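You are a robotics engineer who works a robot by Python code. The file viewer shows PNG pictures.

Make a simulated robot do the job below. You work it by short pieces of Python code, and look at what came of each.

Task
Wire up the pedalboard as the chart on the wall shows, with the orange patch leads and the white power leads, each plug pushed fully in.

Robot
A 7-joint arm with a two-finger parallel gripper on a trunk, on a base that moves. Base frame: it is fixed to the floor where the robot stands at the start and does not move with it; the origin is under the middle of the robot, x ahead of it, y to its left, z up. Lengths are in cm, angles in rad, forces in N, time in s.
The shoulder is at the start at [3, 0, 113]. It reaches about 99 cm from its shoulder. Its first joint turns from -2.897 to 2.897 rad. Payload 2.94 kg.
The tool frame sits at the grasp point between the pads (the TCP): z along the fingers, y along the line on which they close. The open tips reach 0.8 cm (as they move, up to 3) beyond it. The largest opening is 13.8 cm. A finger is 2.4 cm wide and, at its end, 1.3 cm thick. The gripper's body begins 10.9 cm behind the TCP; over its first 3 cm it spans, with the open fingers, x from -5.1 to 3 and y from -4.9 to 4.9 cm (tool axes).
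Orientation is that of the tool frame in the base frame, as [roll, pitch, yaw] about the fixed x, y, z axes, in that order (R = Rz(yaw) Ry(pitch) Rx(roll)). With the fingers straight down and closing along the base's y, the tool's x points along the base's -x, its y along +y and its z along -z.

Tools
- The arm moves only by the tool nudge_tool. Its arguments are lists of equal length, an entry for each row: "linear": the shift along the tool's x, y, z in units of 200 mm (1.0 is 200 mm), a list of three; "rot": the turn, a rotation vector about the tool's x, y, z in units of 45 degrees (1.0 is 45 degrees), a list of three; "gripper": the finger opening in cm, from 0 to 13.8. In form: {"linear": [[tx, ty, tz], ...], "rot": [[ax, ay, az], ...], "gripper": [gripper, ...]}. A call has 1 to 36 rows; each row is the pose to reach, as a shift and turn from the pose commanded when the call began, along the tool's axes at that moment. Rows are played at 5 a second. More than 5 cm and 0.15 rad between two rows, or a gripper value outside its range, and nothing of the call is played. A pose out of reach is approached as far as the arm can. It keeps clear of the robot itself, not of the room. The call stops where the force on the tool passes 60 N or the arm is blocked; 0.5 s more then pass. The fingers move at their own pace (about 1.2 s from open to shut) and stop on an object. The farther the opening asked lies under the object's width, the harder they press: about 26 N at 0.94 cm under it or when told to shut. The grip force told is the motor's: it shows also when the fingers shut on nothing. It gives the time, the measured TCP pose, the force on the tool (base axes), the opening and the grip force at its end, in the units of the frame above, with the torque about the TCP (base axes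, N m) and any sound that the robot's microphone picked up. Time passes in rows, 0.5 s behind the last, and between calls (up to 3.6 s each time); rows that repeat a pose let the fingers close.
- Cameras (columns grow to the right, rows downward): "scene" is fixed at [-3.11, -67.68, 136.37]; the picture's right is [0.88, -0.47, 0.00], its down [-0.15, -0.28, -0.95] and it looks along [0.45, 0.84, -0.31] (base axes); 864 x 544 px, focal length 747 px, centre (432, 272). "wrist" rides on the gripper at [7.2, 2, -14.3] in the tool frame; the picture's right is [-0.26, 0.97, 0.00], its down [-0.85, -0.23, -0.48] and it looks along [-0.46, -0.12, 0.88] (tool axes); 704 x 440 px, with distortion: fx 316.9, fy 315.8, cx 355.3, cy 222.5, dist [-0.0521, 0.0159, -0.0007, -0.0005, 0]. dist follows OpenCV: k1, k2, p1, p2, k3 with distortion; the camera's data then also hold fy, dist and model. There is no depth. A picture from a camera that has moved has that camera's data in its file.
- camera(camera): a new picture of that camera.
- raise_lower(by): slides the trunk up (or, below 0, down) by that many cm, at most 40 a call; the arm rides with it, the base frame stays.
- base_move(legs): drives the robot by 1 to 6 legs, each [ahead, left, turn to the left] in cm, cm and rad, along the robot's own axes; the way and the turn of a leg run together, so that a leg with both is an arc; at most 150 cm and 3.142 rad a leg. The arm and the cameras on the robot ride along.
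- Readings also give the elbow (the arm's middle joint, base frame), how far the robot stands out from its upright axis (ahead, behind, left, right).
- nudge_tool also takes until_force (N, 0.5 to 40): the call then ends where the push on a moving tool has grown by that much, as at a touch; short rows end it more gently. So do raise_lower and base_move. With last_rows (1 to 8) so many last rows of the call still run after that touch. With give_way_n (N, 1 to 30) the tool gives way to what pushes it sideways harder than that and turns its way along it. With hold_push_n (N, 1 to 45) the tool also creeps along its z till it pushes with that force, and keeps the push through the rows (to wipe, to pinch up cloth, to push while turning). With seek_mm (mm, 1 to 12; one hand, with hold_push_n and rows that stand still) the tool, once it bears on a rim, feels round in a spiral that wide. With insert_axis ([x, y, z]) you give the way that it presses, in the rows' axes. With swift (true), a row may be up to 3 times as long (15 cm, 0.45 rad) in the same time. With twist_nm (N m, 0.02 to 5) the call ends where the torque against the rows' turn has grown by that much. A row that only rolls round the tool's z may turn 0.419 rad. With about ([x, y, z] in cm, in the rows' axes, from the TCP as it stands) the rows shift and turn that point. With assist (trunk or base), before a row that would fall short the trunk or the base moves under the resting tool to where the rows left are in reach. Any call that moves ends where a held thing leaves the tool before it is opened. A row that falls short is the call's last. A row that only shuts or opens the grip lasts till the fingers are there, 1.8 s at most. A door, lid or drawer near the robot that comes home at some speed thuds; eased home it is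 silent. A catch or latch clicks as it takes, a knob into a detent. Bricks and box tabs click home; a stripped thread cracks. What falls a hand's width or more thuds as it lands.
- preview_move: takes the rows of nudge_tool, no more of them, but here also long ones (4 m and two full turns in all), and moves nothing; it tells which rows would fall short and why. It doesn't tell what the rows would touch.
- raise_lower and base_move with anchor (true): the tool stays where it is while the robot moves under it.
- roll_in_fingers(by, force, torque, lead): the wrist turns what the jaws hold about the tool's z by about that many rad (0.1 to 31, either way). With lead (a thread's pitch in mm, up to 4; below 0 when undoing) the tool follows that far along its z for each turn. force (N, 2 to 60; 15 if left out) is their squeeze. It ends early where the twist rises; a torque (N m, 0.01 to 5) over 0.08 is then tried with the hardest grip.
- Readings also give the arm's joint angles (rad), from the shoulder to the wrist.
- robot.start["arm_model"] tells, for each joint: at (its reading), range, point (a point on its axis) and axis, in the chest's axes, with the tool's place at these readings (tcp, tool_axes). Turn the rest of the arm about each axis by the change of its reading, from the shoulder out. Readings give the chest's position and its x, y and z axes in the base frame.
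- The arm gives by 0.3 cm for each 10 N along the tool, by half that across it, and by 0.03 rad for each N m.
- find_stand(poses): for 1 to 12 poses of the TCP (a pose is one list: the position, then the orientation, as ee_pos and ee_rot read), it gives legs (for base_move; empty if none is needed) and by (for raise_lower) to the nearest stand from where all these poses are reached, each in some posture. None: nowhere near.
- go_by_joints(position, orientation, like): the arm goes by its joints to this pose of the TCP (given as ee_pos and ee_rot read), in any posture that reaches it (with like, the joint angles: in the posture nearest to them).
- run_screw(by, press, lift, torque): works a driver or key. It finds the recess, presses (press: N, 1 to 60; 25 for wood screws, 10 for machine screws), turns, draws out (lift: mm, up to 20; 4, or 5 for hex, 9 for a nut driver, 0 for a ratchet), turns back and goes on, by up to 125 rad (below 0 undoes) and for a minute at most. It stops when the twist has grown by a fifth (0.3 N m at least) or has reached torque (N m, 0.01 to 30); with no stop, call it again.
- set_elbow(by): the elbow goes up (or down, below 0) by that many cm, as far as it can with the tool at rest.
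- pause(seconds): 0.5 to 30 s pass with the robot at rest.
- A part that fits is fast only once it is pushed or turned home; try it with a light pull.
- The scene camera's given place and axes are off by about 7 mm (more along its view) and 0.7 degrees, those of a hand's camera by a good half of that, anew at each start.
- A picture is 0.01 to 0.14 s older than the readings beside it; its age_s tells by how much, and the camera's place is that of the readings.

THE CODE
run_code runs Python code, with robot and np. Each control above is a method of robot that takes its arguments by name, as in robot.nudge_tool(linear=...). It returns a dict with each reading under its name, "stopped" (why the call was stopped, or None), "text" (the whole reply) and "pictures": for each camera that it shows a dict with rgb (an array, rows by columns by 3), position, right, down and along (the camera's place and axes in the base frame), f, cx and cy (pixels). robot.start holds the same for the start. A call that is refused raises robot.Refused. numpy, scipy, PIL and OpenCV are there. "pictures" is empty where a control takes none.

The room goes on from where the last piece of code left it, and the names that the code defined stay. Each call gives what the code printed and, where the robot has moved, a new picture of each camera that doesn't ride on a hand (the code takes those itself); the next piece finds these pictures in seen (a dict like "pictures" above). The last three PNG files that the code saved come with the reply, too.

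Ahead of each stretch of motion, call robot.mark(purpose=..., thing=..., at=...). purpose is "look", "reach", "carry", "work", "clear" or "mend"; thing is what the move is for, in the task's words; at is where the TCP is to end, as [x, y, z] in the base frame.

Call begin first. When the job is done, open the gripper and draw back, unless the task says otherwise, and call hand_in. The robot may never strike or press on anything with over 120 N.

Request:
begin()

```text
The code runs in /workdir/runs/start0.
time_s: 0.0
ee_pos: [37.25, 19.67, 105.67]
ee_rot: [3.141, 0.001, -3.141]
ft_force: [-0.4, -0.2, -1.0]
moment: [-0.01, 0.0, 0.0]
grip_width: 13.8
grasp_force: 0.0
joint angles: [-0.241, 0.131, 0.304, 1.997, -0.045, 1.021, 0.565]
elbow: [10.56, 2.9, 148.32]
trunk travel left (down, up): [-35.0, 10.4]
robot x, y, heading: [-0.37, 0.05, -0.002]
stands out: [42.3, 28.3, 29.0, 28.3]
chest position: [0.01, 0.02, 112.93]
chest axes: [[1.0, 0.0, 0.0], [0.0, 1.0, 0.0], [0.0, 0.0, 1.0]]
at 0 s; pictures: scene
```

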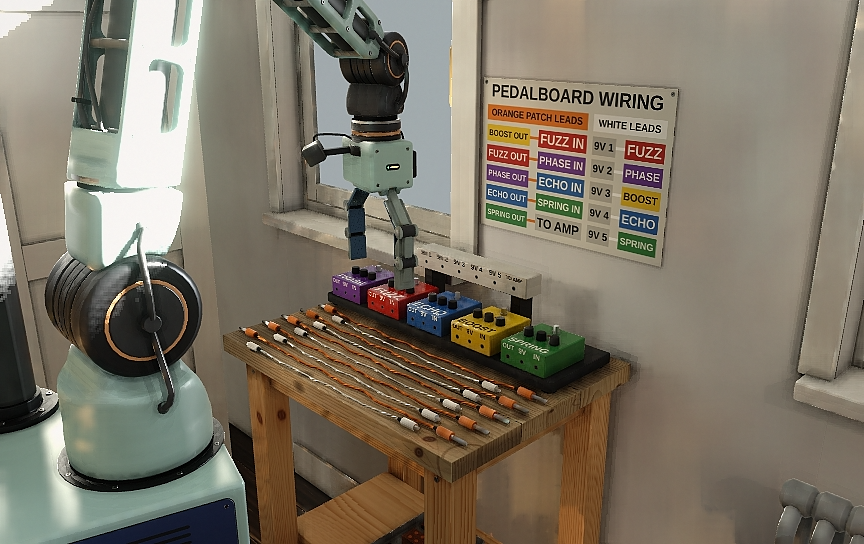

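```python
from PIL import Image
import cv2, json
print({k:(v if k not in('pictures',) else None) for k,v in robot.start.items()})
s=robot.camera(camera="scene"); w=robot.camera(camera="wrist")
S=s['pictures']['scene']; W=w['pictures']['wrist']
print({k:v for k,v in S.items() if k!='rgb'})
print({k:v for k,v in W.items() if k!='rgb'})
Image.fromarray(S['rgb'][230:490,210:650]).resize((1760,1040),Image.LANCZOS).save('a.png')
Image.fromarray(S['rgb'][60:280,470:690]).resize((880,880),Image.LANCZOS).save('b.png')
Image.fromarray(W['rgb']).resize((1408,880),Image.LANCZOS).save('c.png')
```

```text
{'stopped': None, 'text': 'time_s: 0.0\nee_pos: [37.25, 19.67, 105.67]\nee_rot: [3.141, 0.001, -3.141]\nft_force: [-0.4, -0.2, -1.0]\nmoment: [-0.01, 0.0, 0.0]\ngrip_width: 13.8\ngrasp_force: 0.0\njoint angles: [-0.241, 0.131, 0.304, 1.997, -0.045, 1.021, 0.565]\nelbow: [10.56, 2.9, 148.32]\ntrunk travel left (down, up): [-35.0, 10.4]\nrobot x, y, heading: [-0.37, 0.05, -0.002]\nstands out: [42.3, 28.3, 29.0, 28.3]\nchest position: [0.01, 0.02, 112.93]\nchest axes: [[1.0, 0.0, 0.0], [0.0, 1.0, 0.0], [0.0, 0.0, 1.0]]', 'time_s': 0.0, 'ee_pos': [37.25, 19.67, 105.67], 'ee_rot': [3.141, 0.001, -3.141], 'ft_force': [-0.4, -0.2, -1.0], 'moment': [-0.01, 0.0, 0.0], 'grip_width': 13.8, 'grasp_force': 0.0, 'joint angles': [-0.241, 0.131, 0.304, 1.997, -0.045, 1.021, 0.565], 'elbow': [10.56, 2.9, 148.32], 'trunk travel left (down, up)': [-35.0, 10.4], 'robot x, y, heading': [-0.37, 0.05, -0.002], 'stands out': [42.3, 28.3, 29.0, 28.3], 'chest position': [0.01, 0.02, 112.93], 'chest axes': [[1.0, 0.0, 0.0], [0.0, 1.0, 0.0], [0.0, 0.0, 1.0]], 'pictures': None, 'arm_model': {'at': [-0.23998, 0.13107, 0.30439, 1.99631, -0.0459, 1.02067, 0.56601], 'range': [[-2.86234, 2.86234], [-1.46608, 2.05949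], [-2.56563, 2.56563], [0.03491, 2.56563], [-2.86234, 2.86234], [-2.00713, 2.00713], [-3.00197, 3.00197]], 'point': [[3.0, 0.0, -14.0], [3.0, 0.0, 0.0], [4.37, 0.34, 10.71], [10.47, 2.88, 35.26], [20.12, 8.83, 32.32], [37.24, 19.71, 19.88], [37.24, 19.71, 12.88]], 'axis': [[0.0, 0.0, -1.0], [-0.2377, 0.9713, 0.0], [0.1269, 0.0311, 0.9914], [-0.5154, 0.8561, 0.0392], [0.7195, 0.4571, -0.5228], [-0.5362, 0.8441, 0.0001], [-0.0001, 0.0001, -1.0]], 'slides': [False, False, False, False, False, False, False], 'tcp': [37.24, 19.71, -7.32], 'tool_axes': [[-1.0, 0.0, 0.0001], [0.0, 1.0, 0.0001], [-0.0001, 0.0001, -1.0]]}}
{'position': array([ -3.11, -67.68, 136.37]), 'right': array([ 0.8813, -0.4725,  0.    ]), 'down': array([-0.1476, -0.2753, -0.95  ]), 'along': array([ 0.4489,  0.8372, -0.3123]), 'f': 747.3, 'cx': 432.0, 'cy': 272.0, 'age_s': 0.094}
{'position': array([ 29.94,  21.7 , 119.89]), 'right': array([2.607e-01, 9.655e-01, 4.000e-04]), 'down': array([ 0.8493, -0.2296,  0.4754]), 'along': array([ 0.4591, -0.1235, -0.8798]), 'f': 316.9, 'cx': 355.3, 'cy': 222.5, 'fy': 315.8, 'dist': array([-0.0521,  0.0159, -0.0007, -0.0005,  0.    ]), 'model': 'radial', 'age_s': 0.026}
at 0 s; pictures: a.png, b.png, c.png
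```

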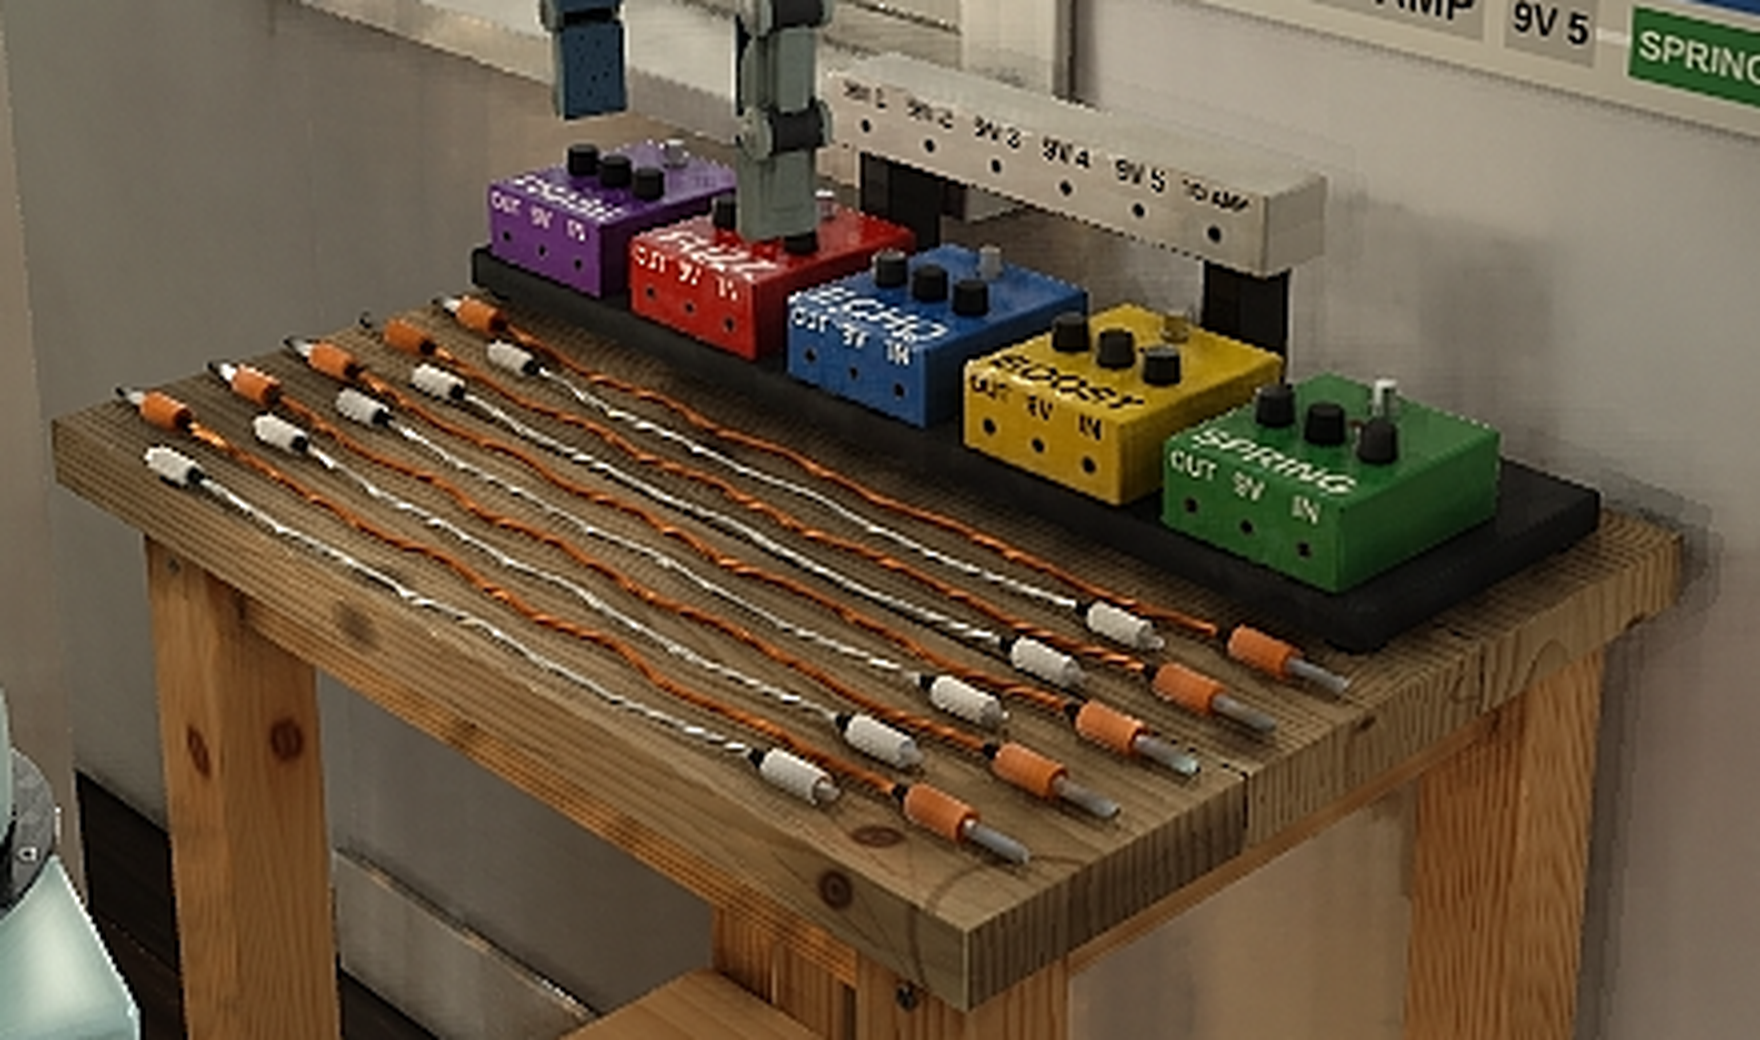

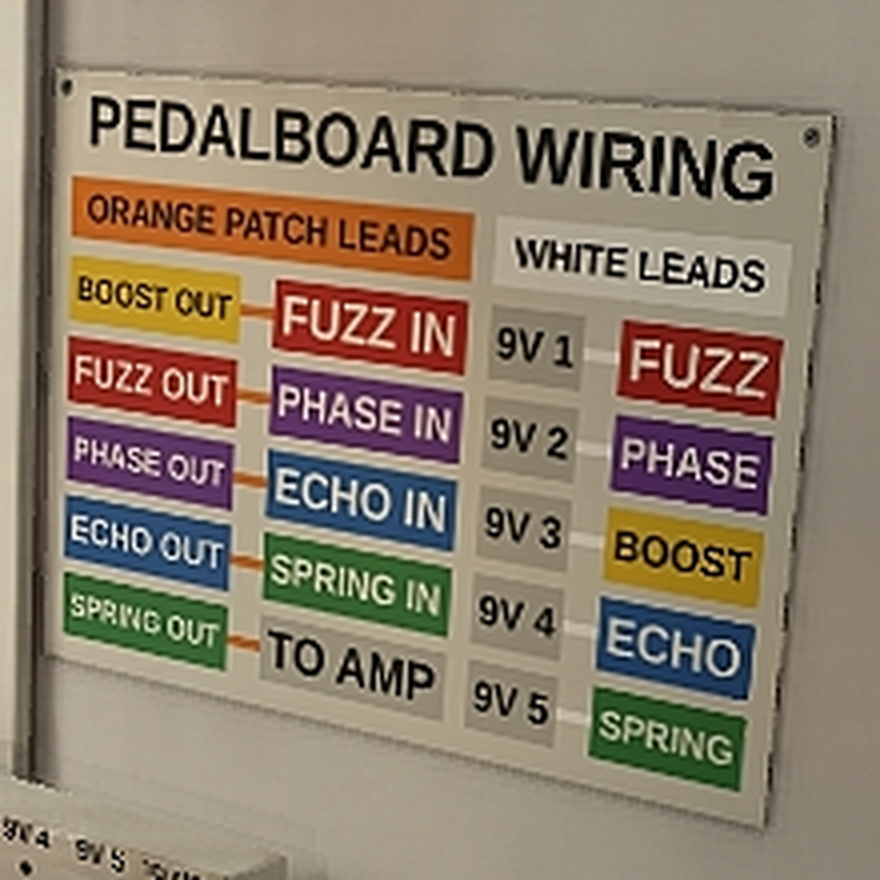

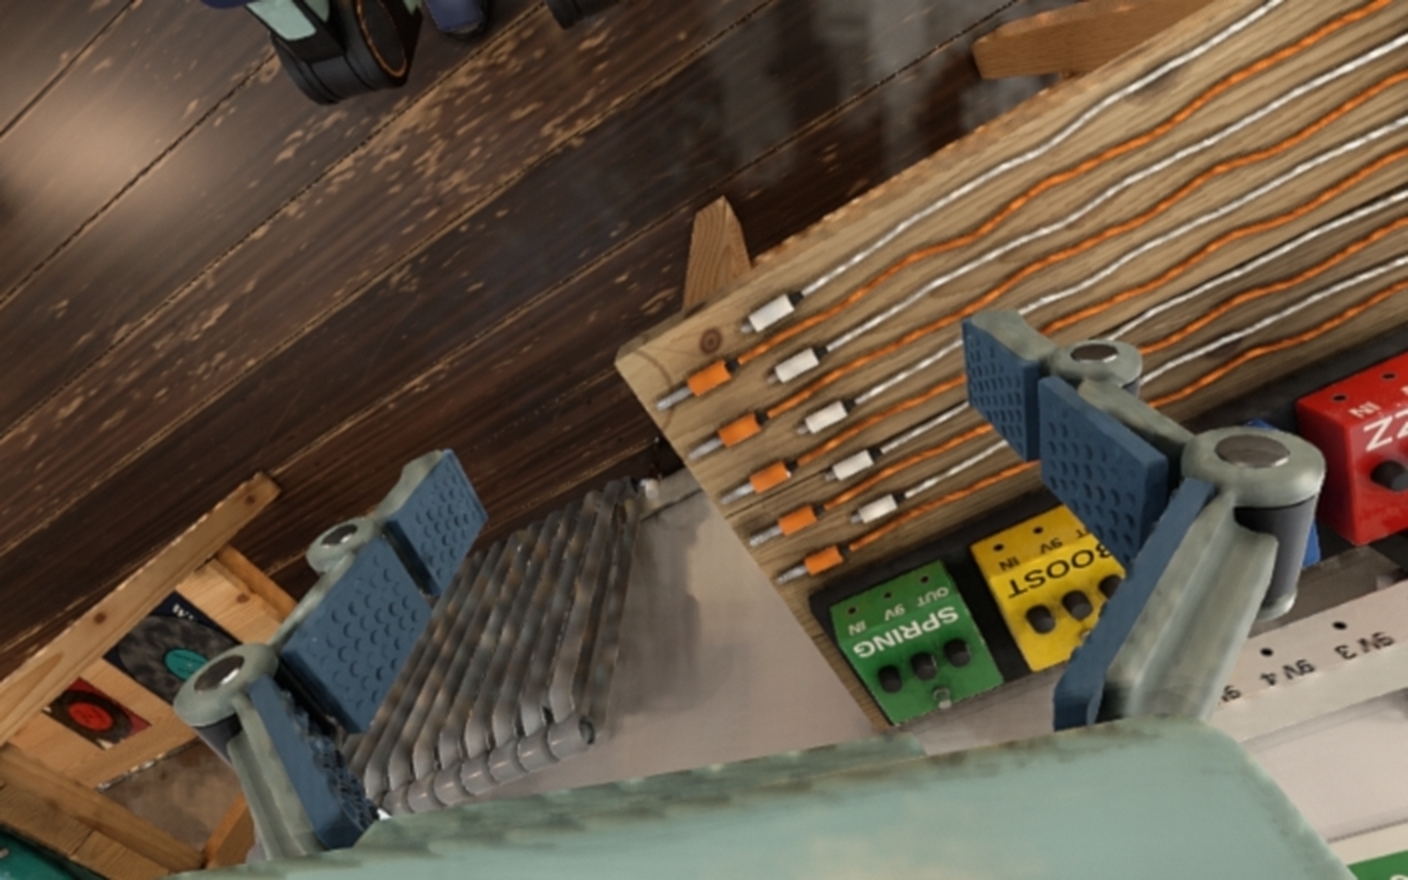

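```python
from scipy.spatial.transform import Rotation as Rot
np.set_printoptions(precision=2,suppress=True,linewidth=160)
def ray(P,u,v):
    fx=P['f']; fy=P.get('fy',fx)
    if 'dist' in P:
        K=np.array([[fx,0,P['cx']],[0,fy,P['cy']],[0,0,1]])
        x,y=cv2.undistortPointsIter(np.array([[[u,v]]],float),K,np.array(P['dist'],float),None,None,(3,50,1e-9))[0,0]
    else: x=(u-P['cx'])/fx; y=(v-P['cy'])/fy
    d=x*np.array(P['right'])+y*np.array(P['down'])+np.array(P['along'])
    return np.array(P['position'],float),d/np.linalg.norm(d)
def proj(P,X):
    X=np.atleast_2d(X)-P['position']
    z=X@P['along']; x=X@P['right']/z; y=X@P['down']/z
    if 'dist' in P:
        k1,k2,p1,p2,k3=P['dist']; r2=x*x+y*y; c=1+k1*r2+k2*r2*r2+k3*r2**3
        x,y=x*c+2*p1*x*y+p2*(r2+2*x*x), y*c+p1*(r2+2*y*y)+2*p2*x*y
    return np.c_[P['f']*x+P['cx'],P.get('fy',P['f'])*y+P['cy']]
def tri(rays):
    A=np.zeros((3,3));b=np.zeros(3)
    for o,d in rays:
        M=np.eye(3)-np.outer(d,d);A+=M;b+=M@o
    X=np.linalg.solve(A,b)
    return X,[np.linalg.norm(np.cross(X-o,d)) for o,d in rays]
def onz(P,u,v,z):
    o,d=ray(P,u,v); return o+d*(z-o[2])/d[2]
S0,W0=S,W
sa=lambda X,Y:(210+(X+.5)/4-.5,230+(Y+.5)/4-.5)
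wc=lambda X,Y:((X+.5)/2-.5,(Y+.5)/2-.5)
pairs={'corner':((968,928),(617,357)),'spO':((1190,506),(924,578)),'sp9':((1246,527),(888,594)),'spI':((1304,549),(852,611)),
'bo9':((1038,445),(1038,530)),'boI':((1089,465),(998,547)),'fuI':((728,324),(1340,397)),'fu9':((689,308),(1388,376)),
'v3':((996,166),(1340,625)),'v4':((1066,188),(1267,652)),'w1':((795,778),(771,314)),'o1':((938,812),(709,378)),'o5':((1262,652),(824,560)),'w5':((1118,624),(877,509)),
'o1tip':((1027,858),(657,406)),'o5tip':((1346,686),(778,581)),'sptopFR':((1338,517),(829,600))}
for k,(a,b) in pairs.items():
    X,e=tri([ray(S,*sa(*a)),ray(W,*wc(*b))]);print(k,X,np.array(e))
```

```text
corner [42.82 11.51 78.37] [0.32 0.32]
spO [63.63 29.01 83.19] [0.43 0.43]
sp9 [64.54 26.21 83.14] [0.4 0.4]
spI [65.45 23.3  83.17] [0.43 0.43]
bo9 [61.17 37.38 83.34] [0.5 0.5]
boI [62.03 34.52 83.29] [0.46 0.46]
fuI [55.41 57.01 83.47] [0.67 0.67]
fu9 [54.58 59.74 83.52] [0.69 0.69]
v3 [67.94 53.21 90.81] [0.39 0.39]
v4 [69.41 49.04 90.67] [0.38 0.38]
w1 [41.97 22.56 79.13] [0.73 0.73]
o1 [45.24 17.45 79.44] [0.65 0.65]
o5 [62.8  22.15 79.64] [0.5 0.5]
w5 [58.93 26.94 79.7 ] [0.54 0.54]
o1tip [46.5  13.32 79.3 ] [0.54 0.54]
o5tip [64.02 18.13 79.64] [0.45 0.45]
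sptopFR [64.61 21.57 84.42] [0.98 0.98]
at 0 s; pictures: none, as the robot has not moved
```

```python
th=np.radians(17.3)
n=np.array([np.cos(th),np.sin(th),0]); l=np.array([-np.sin(th),np.cos(th),0]); ez=np.array([0,0,1.])
T2B=np.c_[n,l,ez]
tb=lambda X:np.asarray(X)@T2B
bt=lambda a:np.asarray(a)@T2B.T
for nm,p in {'frontR':(968,928),'frontL':(52,425),'backR':(1683,535),'boardFR':(1370,650),'boardFL':(472,285)}.items():
    print(nm,tb(onz(S,*sa(*p),78.4)))
for nm,p in {'oaL':(480,315),'waL':(510,357),'oeL':(165,410),'weL':(170,466),'oaR':(1262,652),'weR':(795,778)}.items():
    print(nm,tb(onz(S,*sa(*p),79.2)))
print('floor',tb(onz(S,230,424,0)),tb(onz(S,298,472,0)),tb(onz(S,340,500,0)))
for p in [(1150,0),(900,0),(700,0),(100,0),(0,400)]:
    print(p,tb(onz(W,*wc(*p),0)))
def Rpsi(psi,roll=0,pitch=0):
    # psi: heading of the plug pin (-x tool) in base frame
    R=Rot.from_euler('z',psi).as_matrix()@np.diag([-1.,1,-1])
    return R@Rot.from_rotvec([roll,0,0]).as_matrix()@Rot.from_rotvec([0,pitch,0]).as_matrix()
eul=lambda R:list(Rot.from_matrix(R).as_euler('xyz'))
poses=[list(bt(p))+eul(Rpsi(th+d)) for p,d in [((78.7,17,93),0),((78.7,39.5,93),0),((67.5,55.4,85.5),0),((67.5,2.7,85.5),0),((46.8,9,81.5),-np.pi/2),((46.8,53,81.5),np.pi/2),((66,58,81.5),np.pi/2),((66,2,81.5),-np.pi/2)]]
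r=robot.find_stand(poses=[[float(x) for x in p] for p in poses]);print(r['text'])
Image.fromarray(S['rgb'][0:544,0:432]).resize((864,1088),Image.LANCZOS).save('a.png')
Image.fromarray(S['rgb'][100:310,290:450]).resize((960,1260),Image.LANCZOS).save('b.png')
```

```text
frontR [43.89 -1.72 78.4 ]
frontL [44.98 61.08 78.4 ]
backR [90.06 -2.84 78.4 ]
boardFR [70.95  0.63 78.4 ]
boardFL [71.76 62.04 78.4 ]
oaL [67.9  56.35 79.2 ]
waL [65.24 50.47 79.2 ]
oeL [48.93 57.06 79.2 ]
weL [45.35 51.03 79.2 ]
oaR [66.4  2.8 79.2]
weR [45.87  9.09 79.2 ]
floor [ 96.35 155.91   0.  ] [ 95.39 113.25   0.  ] [95.42 91.86  0.  ]
(1150, 0) [58.87 80.02  0.  ]
(900, 0) [37.84 45.64  0.  ]
(700, 0) [21.01 18.75  0.  ]
(100, 0) [-31.45 -61.92   0.  ]
(0, 400) [  -1.58 -146.11    0.  ]
legs: [[15.0, 30.0, 0.0]]
by: 10.0
at 0 s; pictures: scene, a.png, b.png
```

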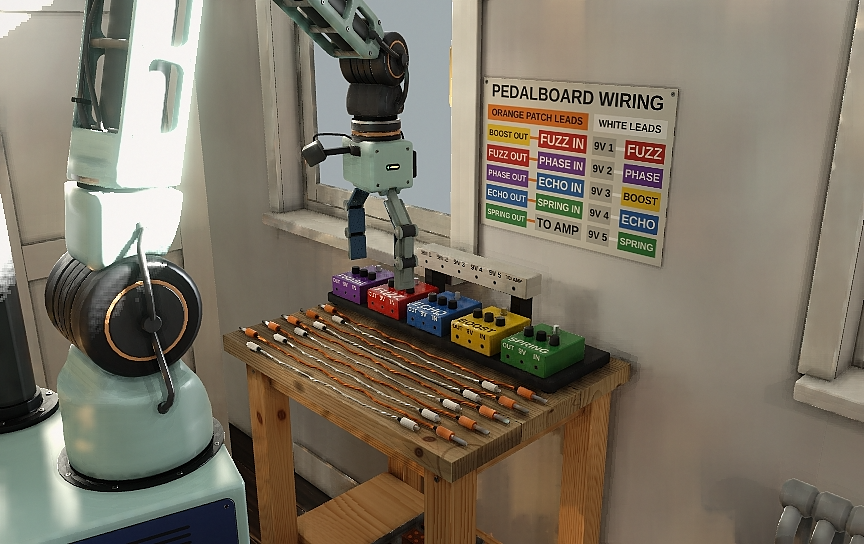

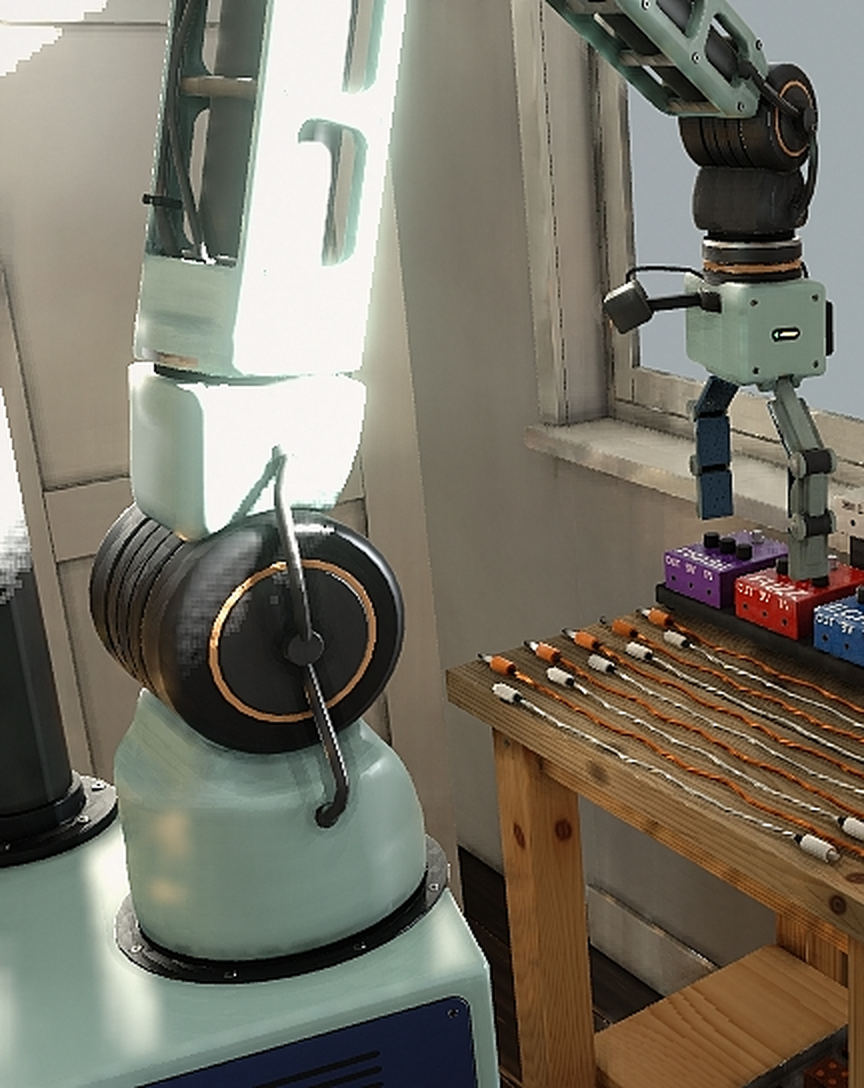

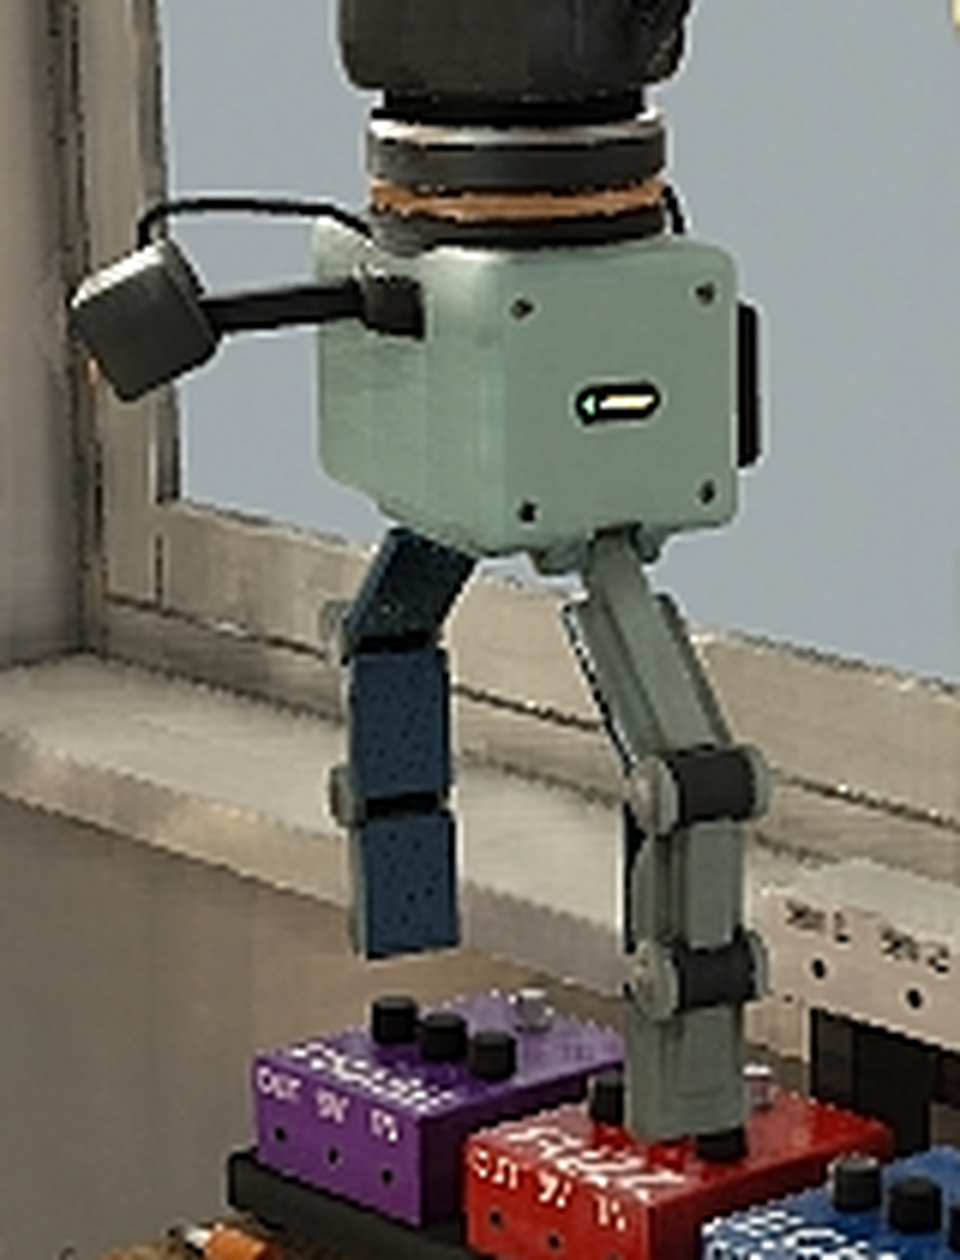

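```python
th=np.radians(16.5)
n=np.array([np.cos(th),np.sin(th),0]); l=np.array([-np.sin(th),np.cos(th),0]); T2B=np.c_[n,l,ez]
goal=bt([12,30,0])[:2]-np.array([-0.37,0.05]); t=th+0.002
M=np.array([[np.sin(t),-(1-np.cos(t))],[1-np.cos(t),np.sin(t)]])/t
v=np.linalg.solve(M,goal);print(v,t)
LOG=[]
def snap(tag=''):
    r=robot.camera(camera='wrist');P=r['pictures']['wrist'];P['tag']=tag
    for k in('ee_pos','ee_rot','grip_width'):
        if k in r:P[k]=r[k]
    LOG.append(P);return P
print(w.keys())
W0['ee_pos']=robot.start['ee_pos'];W0['ee_rot']=robot.start['ee_rot'];W0['tag']='start';LOG.append(W0)
robot.mark(purpose='reach',thing='orange patch lead',at=[float(x) for x in bt([49.3,49.7,105.7])])
r=robot.base_move(legs=[[float(v[0]),float(v[1]),float(t)]]);print(r['text']);last=r
W1=snap('base');print({k:v for k,v in W1.items() if k!='rgb'})
Image.fromarray(W1['rgb']).resize((1408,880),Image.LANCZOS).save('c.png')
```

```text
[ 7.99 31.41] 0.2899793265790644
dict_keys(['stopped', 'text', 'taken', 'pictures'])
time_s: 3.4
ee_pos: [33.37, 61.7, 105.67]
ee_rot: [-3.14, -0.001, -2.852]
ft_force: [-0.2, -0.8, 0.0]
moment: [0.04, 0.0, -0.01]
grip_width: 13.8
grasp_force: 0.0
joint angles: [-0.241, 0.131, 0.304, 1.997, -0.045, 1.021, 0.565]
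elbow: [12.77, 38.16, 148.17]
trunk travel left (down, up): [-35.0, 10.4]
robot x, y, heading: [3.06, 32.44, 0.287]
stands out: [42.3, 28.3, 29.0, 28.3]
chest position: [3.42, 32.12, 112.88]
chest axes: [[0.9583, 0.2858, 0.0002], [-0.2858, 0.9583, 0.0001], [-0.0002, -0.0001, 1.0]]
{'position': array([ 25.84,  61.51, 119.96]), 'right': array([-0.02,  1.  , -0.  ]), 'down': array([0.88, 0.02, 0.48]), 'along': array([ 0.48,  0.01, -0.88]), 'f': 316.9, 'cx': 355.3, 'cy': 222.5, 'fy': 315.8, 'dist': array([-0.05,  0.02, -0.  , -0.  ,  0.  ]), 'model': 'radial', 'age_s': 0.037, 'tag': 'base'}
at 3 s; pictures: scene, c.png
```

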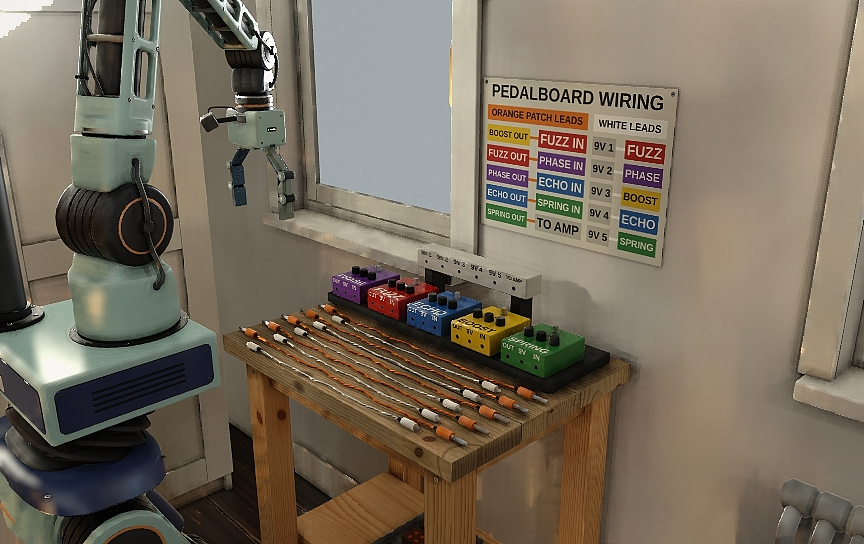

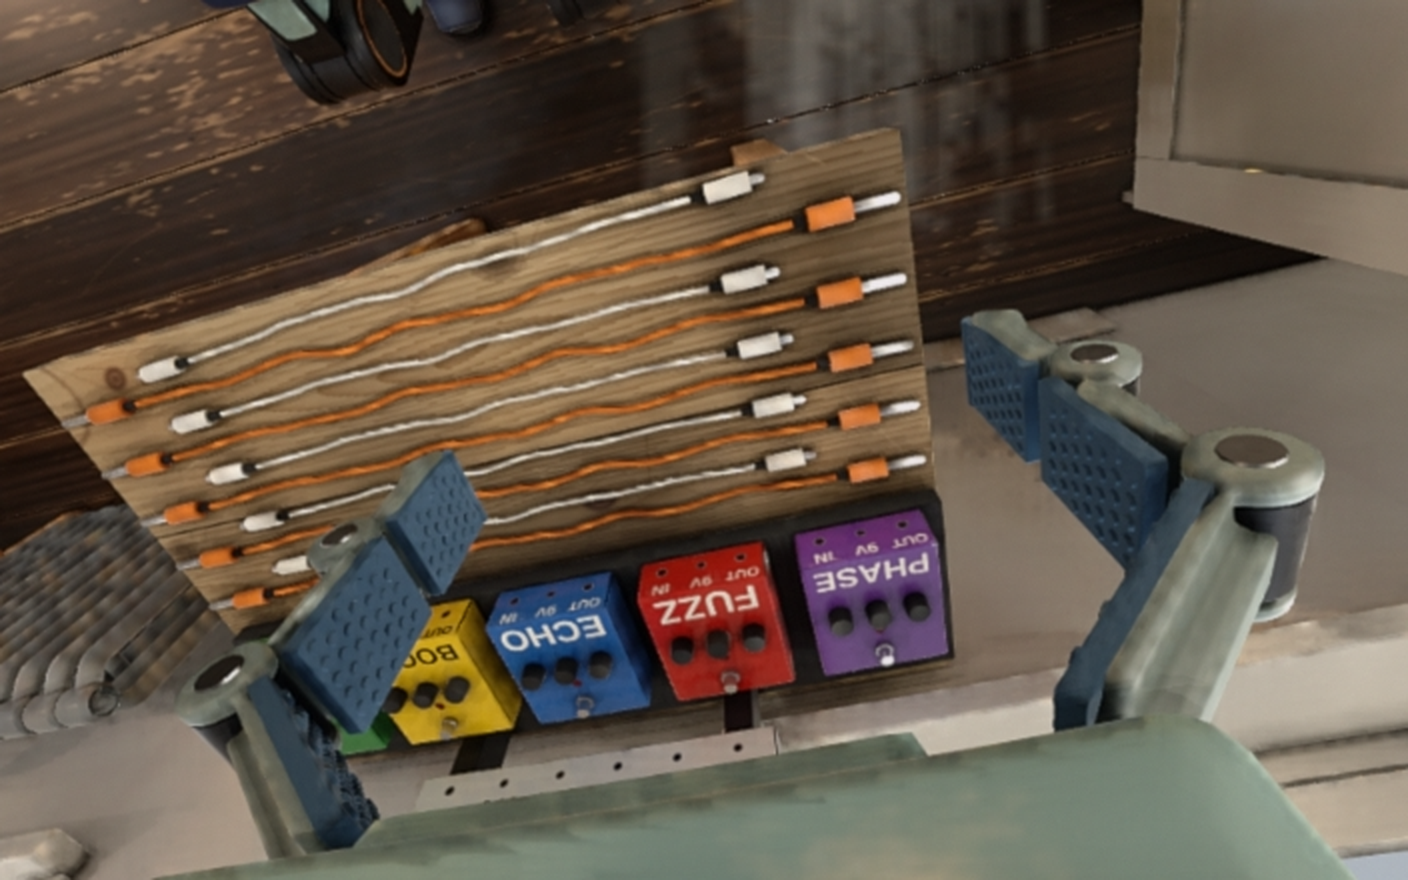

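```python
W1['ee_pos']=last['ee_pos'];W1['ee_rot']=last['ee_rot']
print(s['text'][:300]); 
with np.printoptions(precision=5): print(W1['position'],W1['right'],W1['down'],W1['along'])
def avg(cam,N=6):
    ims=[];
    for i in range(N):
        P=robot.camera(camera=cam)['pictures'][cam];ims.append(P['rgb'].astype(np.float32))
    print('noise',np.std(ims[0]-ims[-1]))
    P=dict(P);P['rgb']=np.mean(ims,0).round().astype(np.uint8);return P
S1=avg('scene',4)
def blob(P,u,v,r=4):
    g=P['rgb'].astype(float).max(2)
    for it in range(3):
        x0,y0=int(round(u)),int(round(v))
        p=g[y0-r:y0+r+1,x0-r:x0+r+1]
        yy,xx=np.mgrid[y0-r:y0+r+1,x0-r:x0+r+1]
        m=np.hypot(xx-u,yy-v)<=r
        bg=np.percentile(p[m],65);mn=p[m].min()
        wgt=np.clip((bg-p)/(bg-mn+1e-6)-0.25,0,1)*m
        u,v=(wgt*xx).sum()/wgt.sum(),(wgt*yy).sum()/wgt.sum()
    return u,v
def crop(P,x0,y0,x1,y1,k,name=None,pts=None,rot=False):
    im=cv2.resize(np.ascontiguousarray(P['rgb'][y0:y1,x0:x1]),None,fx=k,fy=k,interpolation=cv2.INTER_CUBIC)
    if pts is not None:
        for u,v in pts:
            c=(int(round((u-x0+.5)*k-.5)),int(round((v-y0+.5)*k-.5)))
            cv2.drawMarker(im,c,(0,255,255),cv2.MARKER_CROSS,7,1)
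    if name:Image.fromarray(im).save(name)
    return im
sc={'phO':(507,236),'ph9':(542,250),'phI':(578,264),'fuO':(651,292),'fu9':(689,308),'fuI':(728,324),'ecO':(810,355),'ec9':(853,373),'ecI':(899,390),'boO':(989,427),'bo9':(1038,445),'boI':(1089,465),'spO':(1190,506),'sp9':(1246,527),'spI':(1304,549),'v1':(866,126),'v2':(930,146),'v3':(996,166),'v4':(1066,188),'v5':(1139,210),'amp':(1214,234)}
w0={'spO':(924,578),'sp9':(888,594),'spI':(852,611),'bo9':(1038,530),'boI':(998,547),'fuI':(1340,397),'fu9':(1388,376),'v3':(1340,625),'v4':(1267,652)}
w1={'phO':(902,524),'ph9':(860,533),'phI':(819,541),'fuO':(740,557),'fu9':(701,565),'fuI':(662,572),'ecO':(587,587),'ec9':(550,594),'ecI':(514,601),'boO':(445,615),'v1':(738,747),'v2':(677,757),'v3':(618,766),'v4':(560,775),'v5':(504,783),'amp':(450,791)}
S1['obs']={k:blob(S1,*sa(*p),r=3) for k,p in sc.items()}
W0['obs']={k:blob(W0,*wc(*p),r=3) for k,p in w0.items()}
W1['obs']={k:blob(W1,*wc(*p),r=3) for k,p in w1.items()}
crop(S1,320,240,560,380,6,'a.png',S1['obs'].values())
crop(W1,200,200,490,410,5,'b.png',W1['obs'].values())
for k in sc:
    rs=[ray(P,*P['obs'][k]) for P in (W0,W1) if k in P['obs']]
    if len(rs)==2:
        X,e=tri(rs);print(k,tb(X),np.array(e))
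```

```text
taken
[ 25.84  61.51 119.96] [-0.0229  0.9997 -0.0003] [0.8791 0.0202 0.4762] [ 0.476   0.0106 -0.8794]
noise 1.0756156
fu9 [71.58 42.83 82.13] [0.11 0.11]
fuI [71.55 39.74 82.13] [0.1 0.1]
v3 [83.65 32.88 89.22] [0.09 0.09]
v4 [83.57 28.1  89.22] [0.08 0.08]
at 3 s; pictures: a.png, b.png
```

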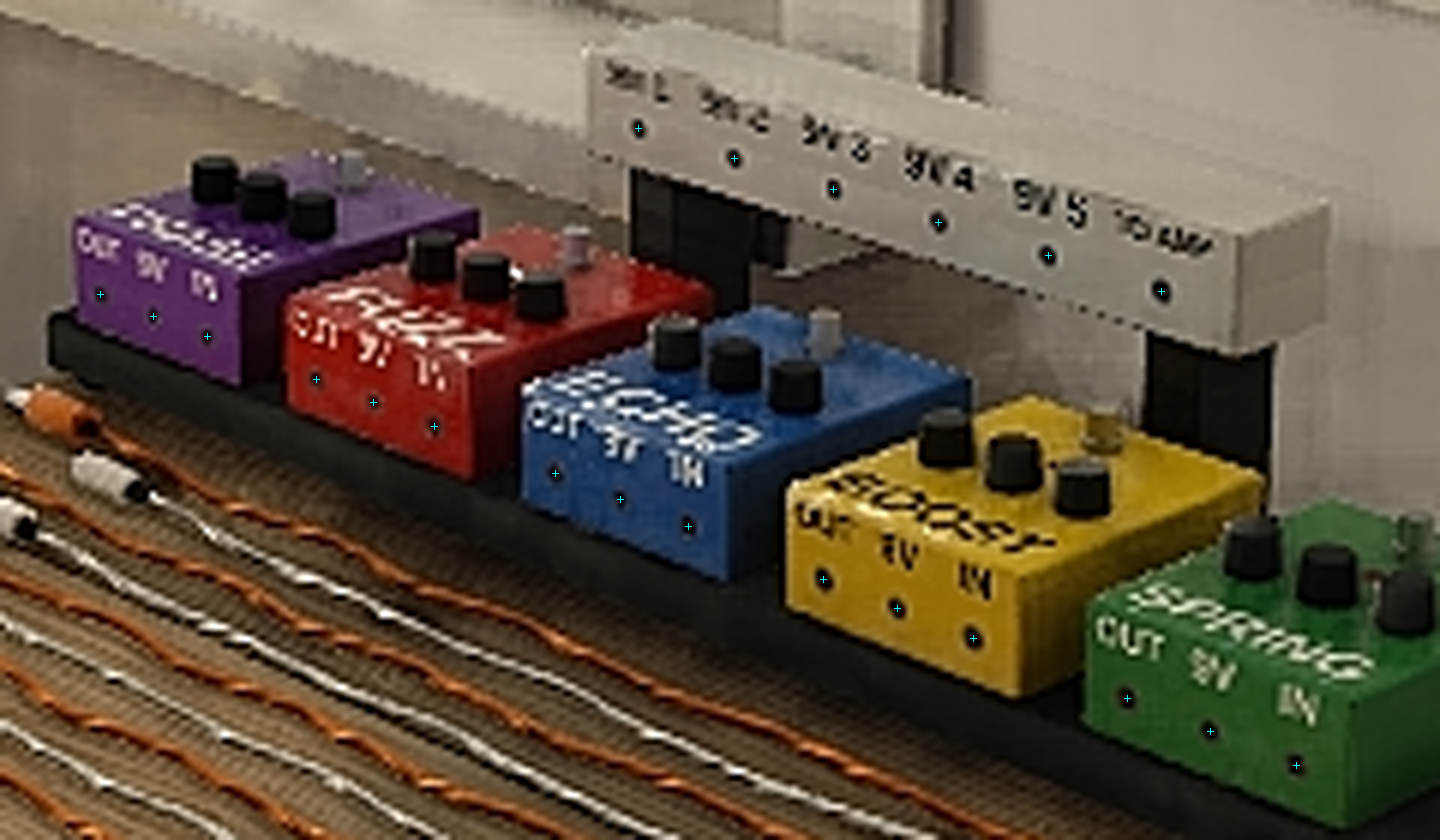

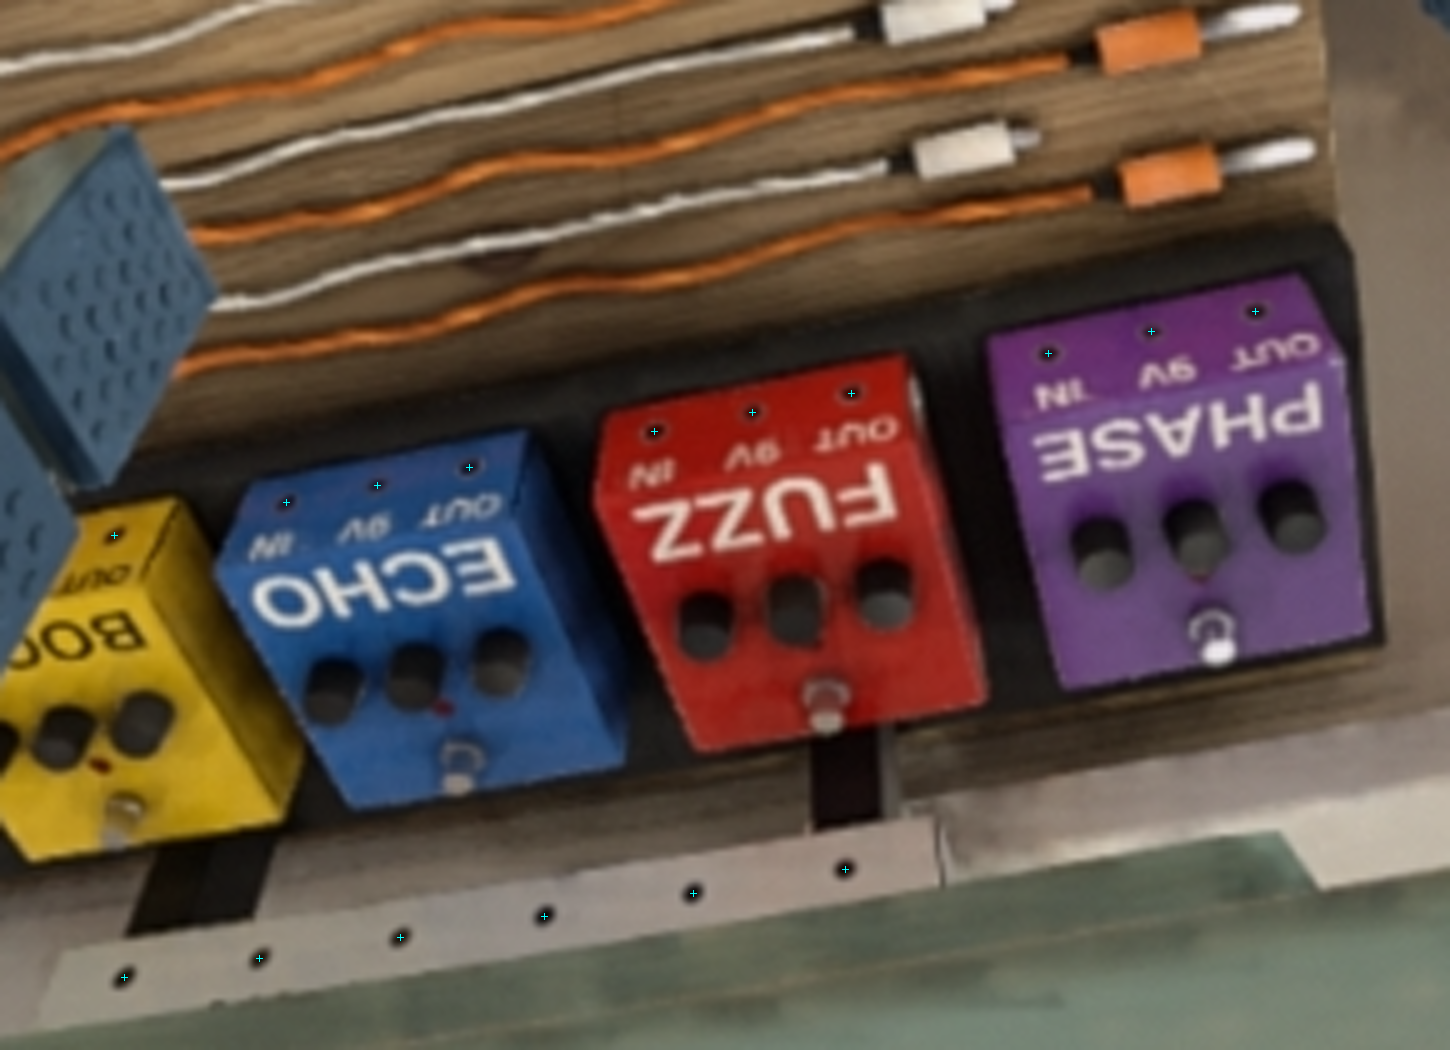

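```python
from scipy.optimize import least_squares
def Rc(P): 
    M=np.c_[P['right'],P['down'],P['along']];U,_,V=np.linalg.svd(M);return U@V
Re=lambda e:Rot.from_euler('xyz',e).as_matrix()
for P in (W0,W1):
    R=Re(P['ee_rot'])
    with np.printoptions(precision=4):print(R.T@(P['position']-np.array(P['ee_pos'])),(R.T@Rc(P)).T)
crop(W1,0,50,240,330,5,'a.png'); crop(W1,320,50,490,260,6,'b.png'); crop(W0,295,130,480,330,6,'c.png')
```

```text
[  7.2946   2.0428 -14.2261] [[-0.2613  0.9653  0.0004]
 [-0.8496 -0.2298 -0.4747]
 [-0.4581 -0.1243  0.8802]]
[  7.285    1.9454 -14.2858] [[-0.2636  0.9646 -0.0015]
 [-0.8478 -0.2324 -0.4766]
 [-0.4601 -0.1244  0.8791]]
at 3 s; pictures: a.png, b.png, c.png
```

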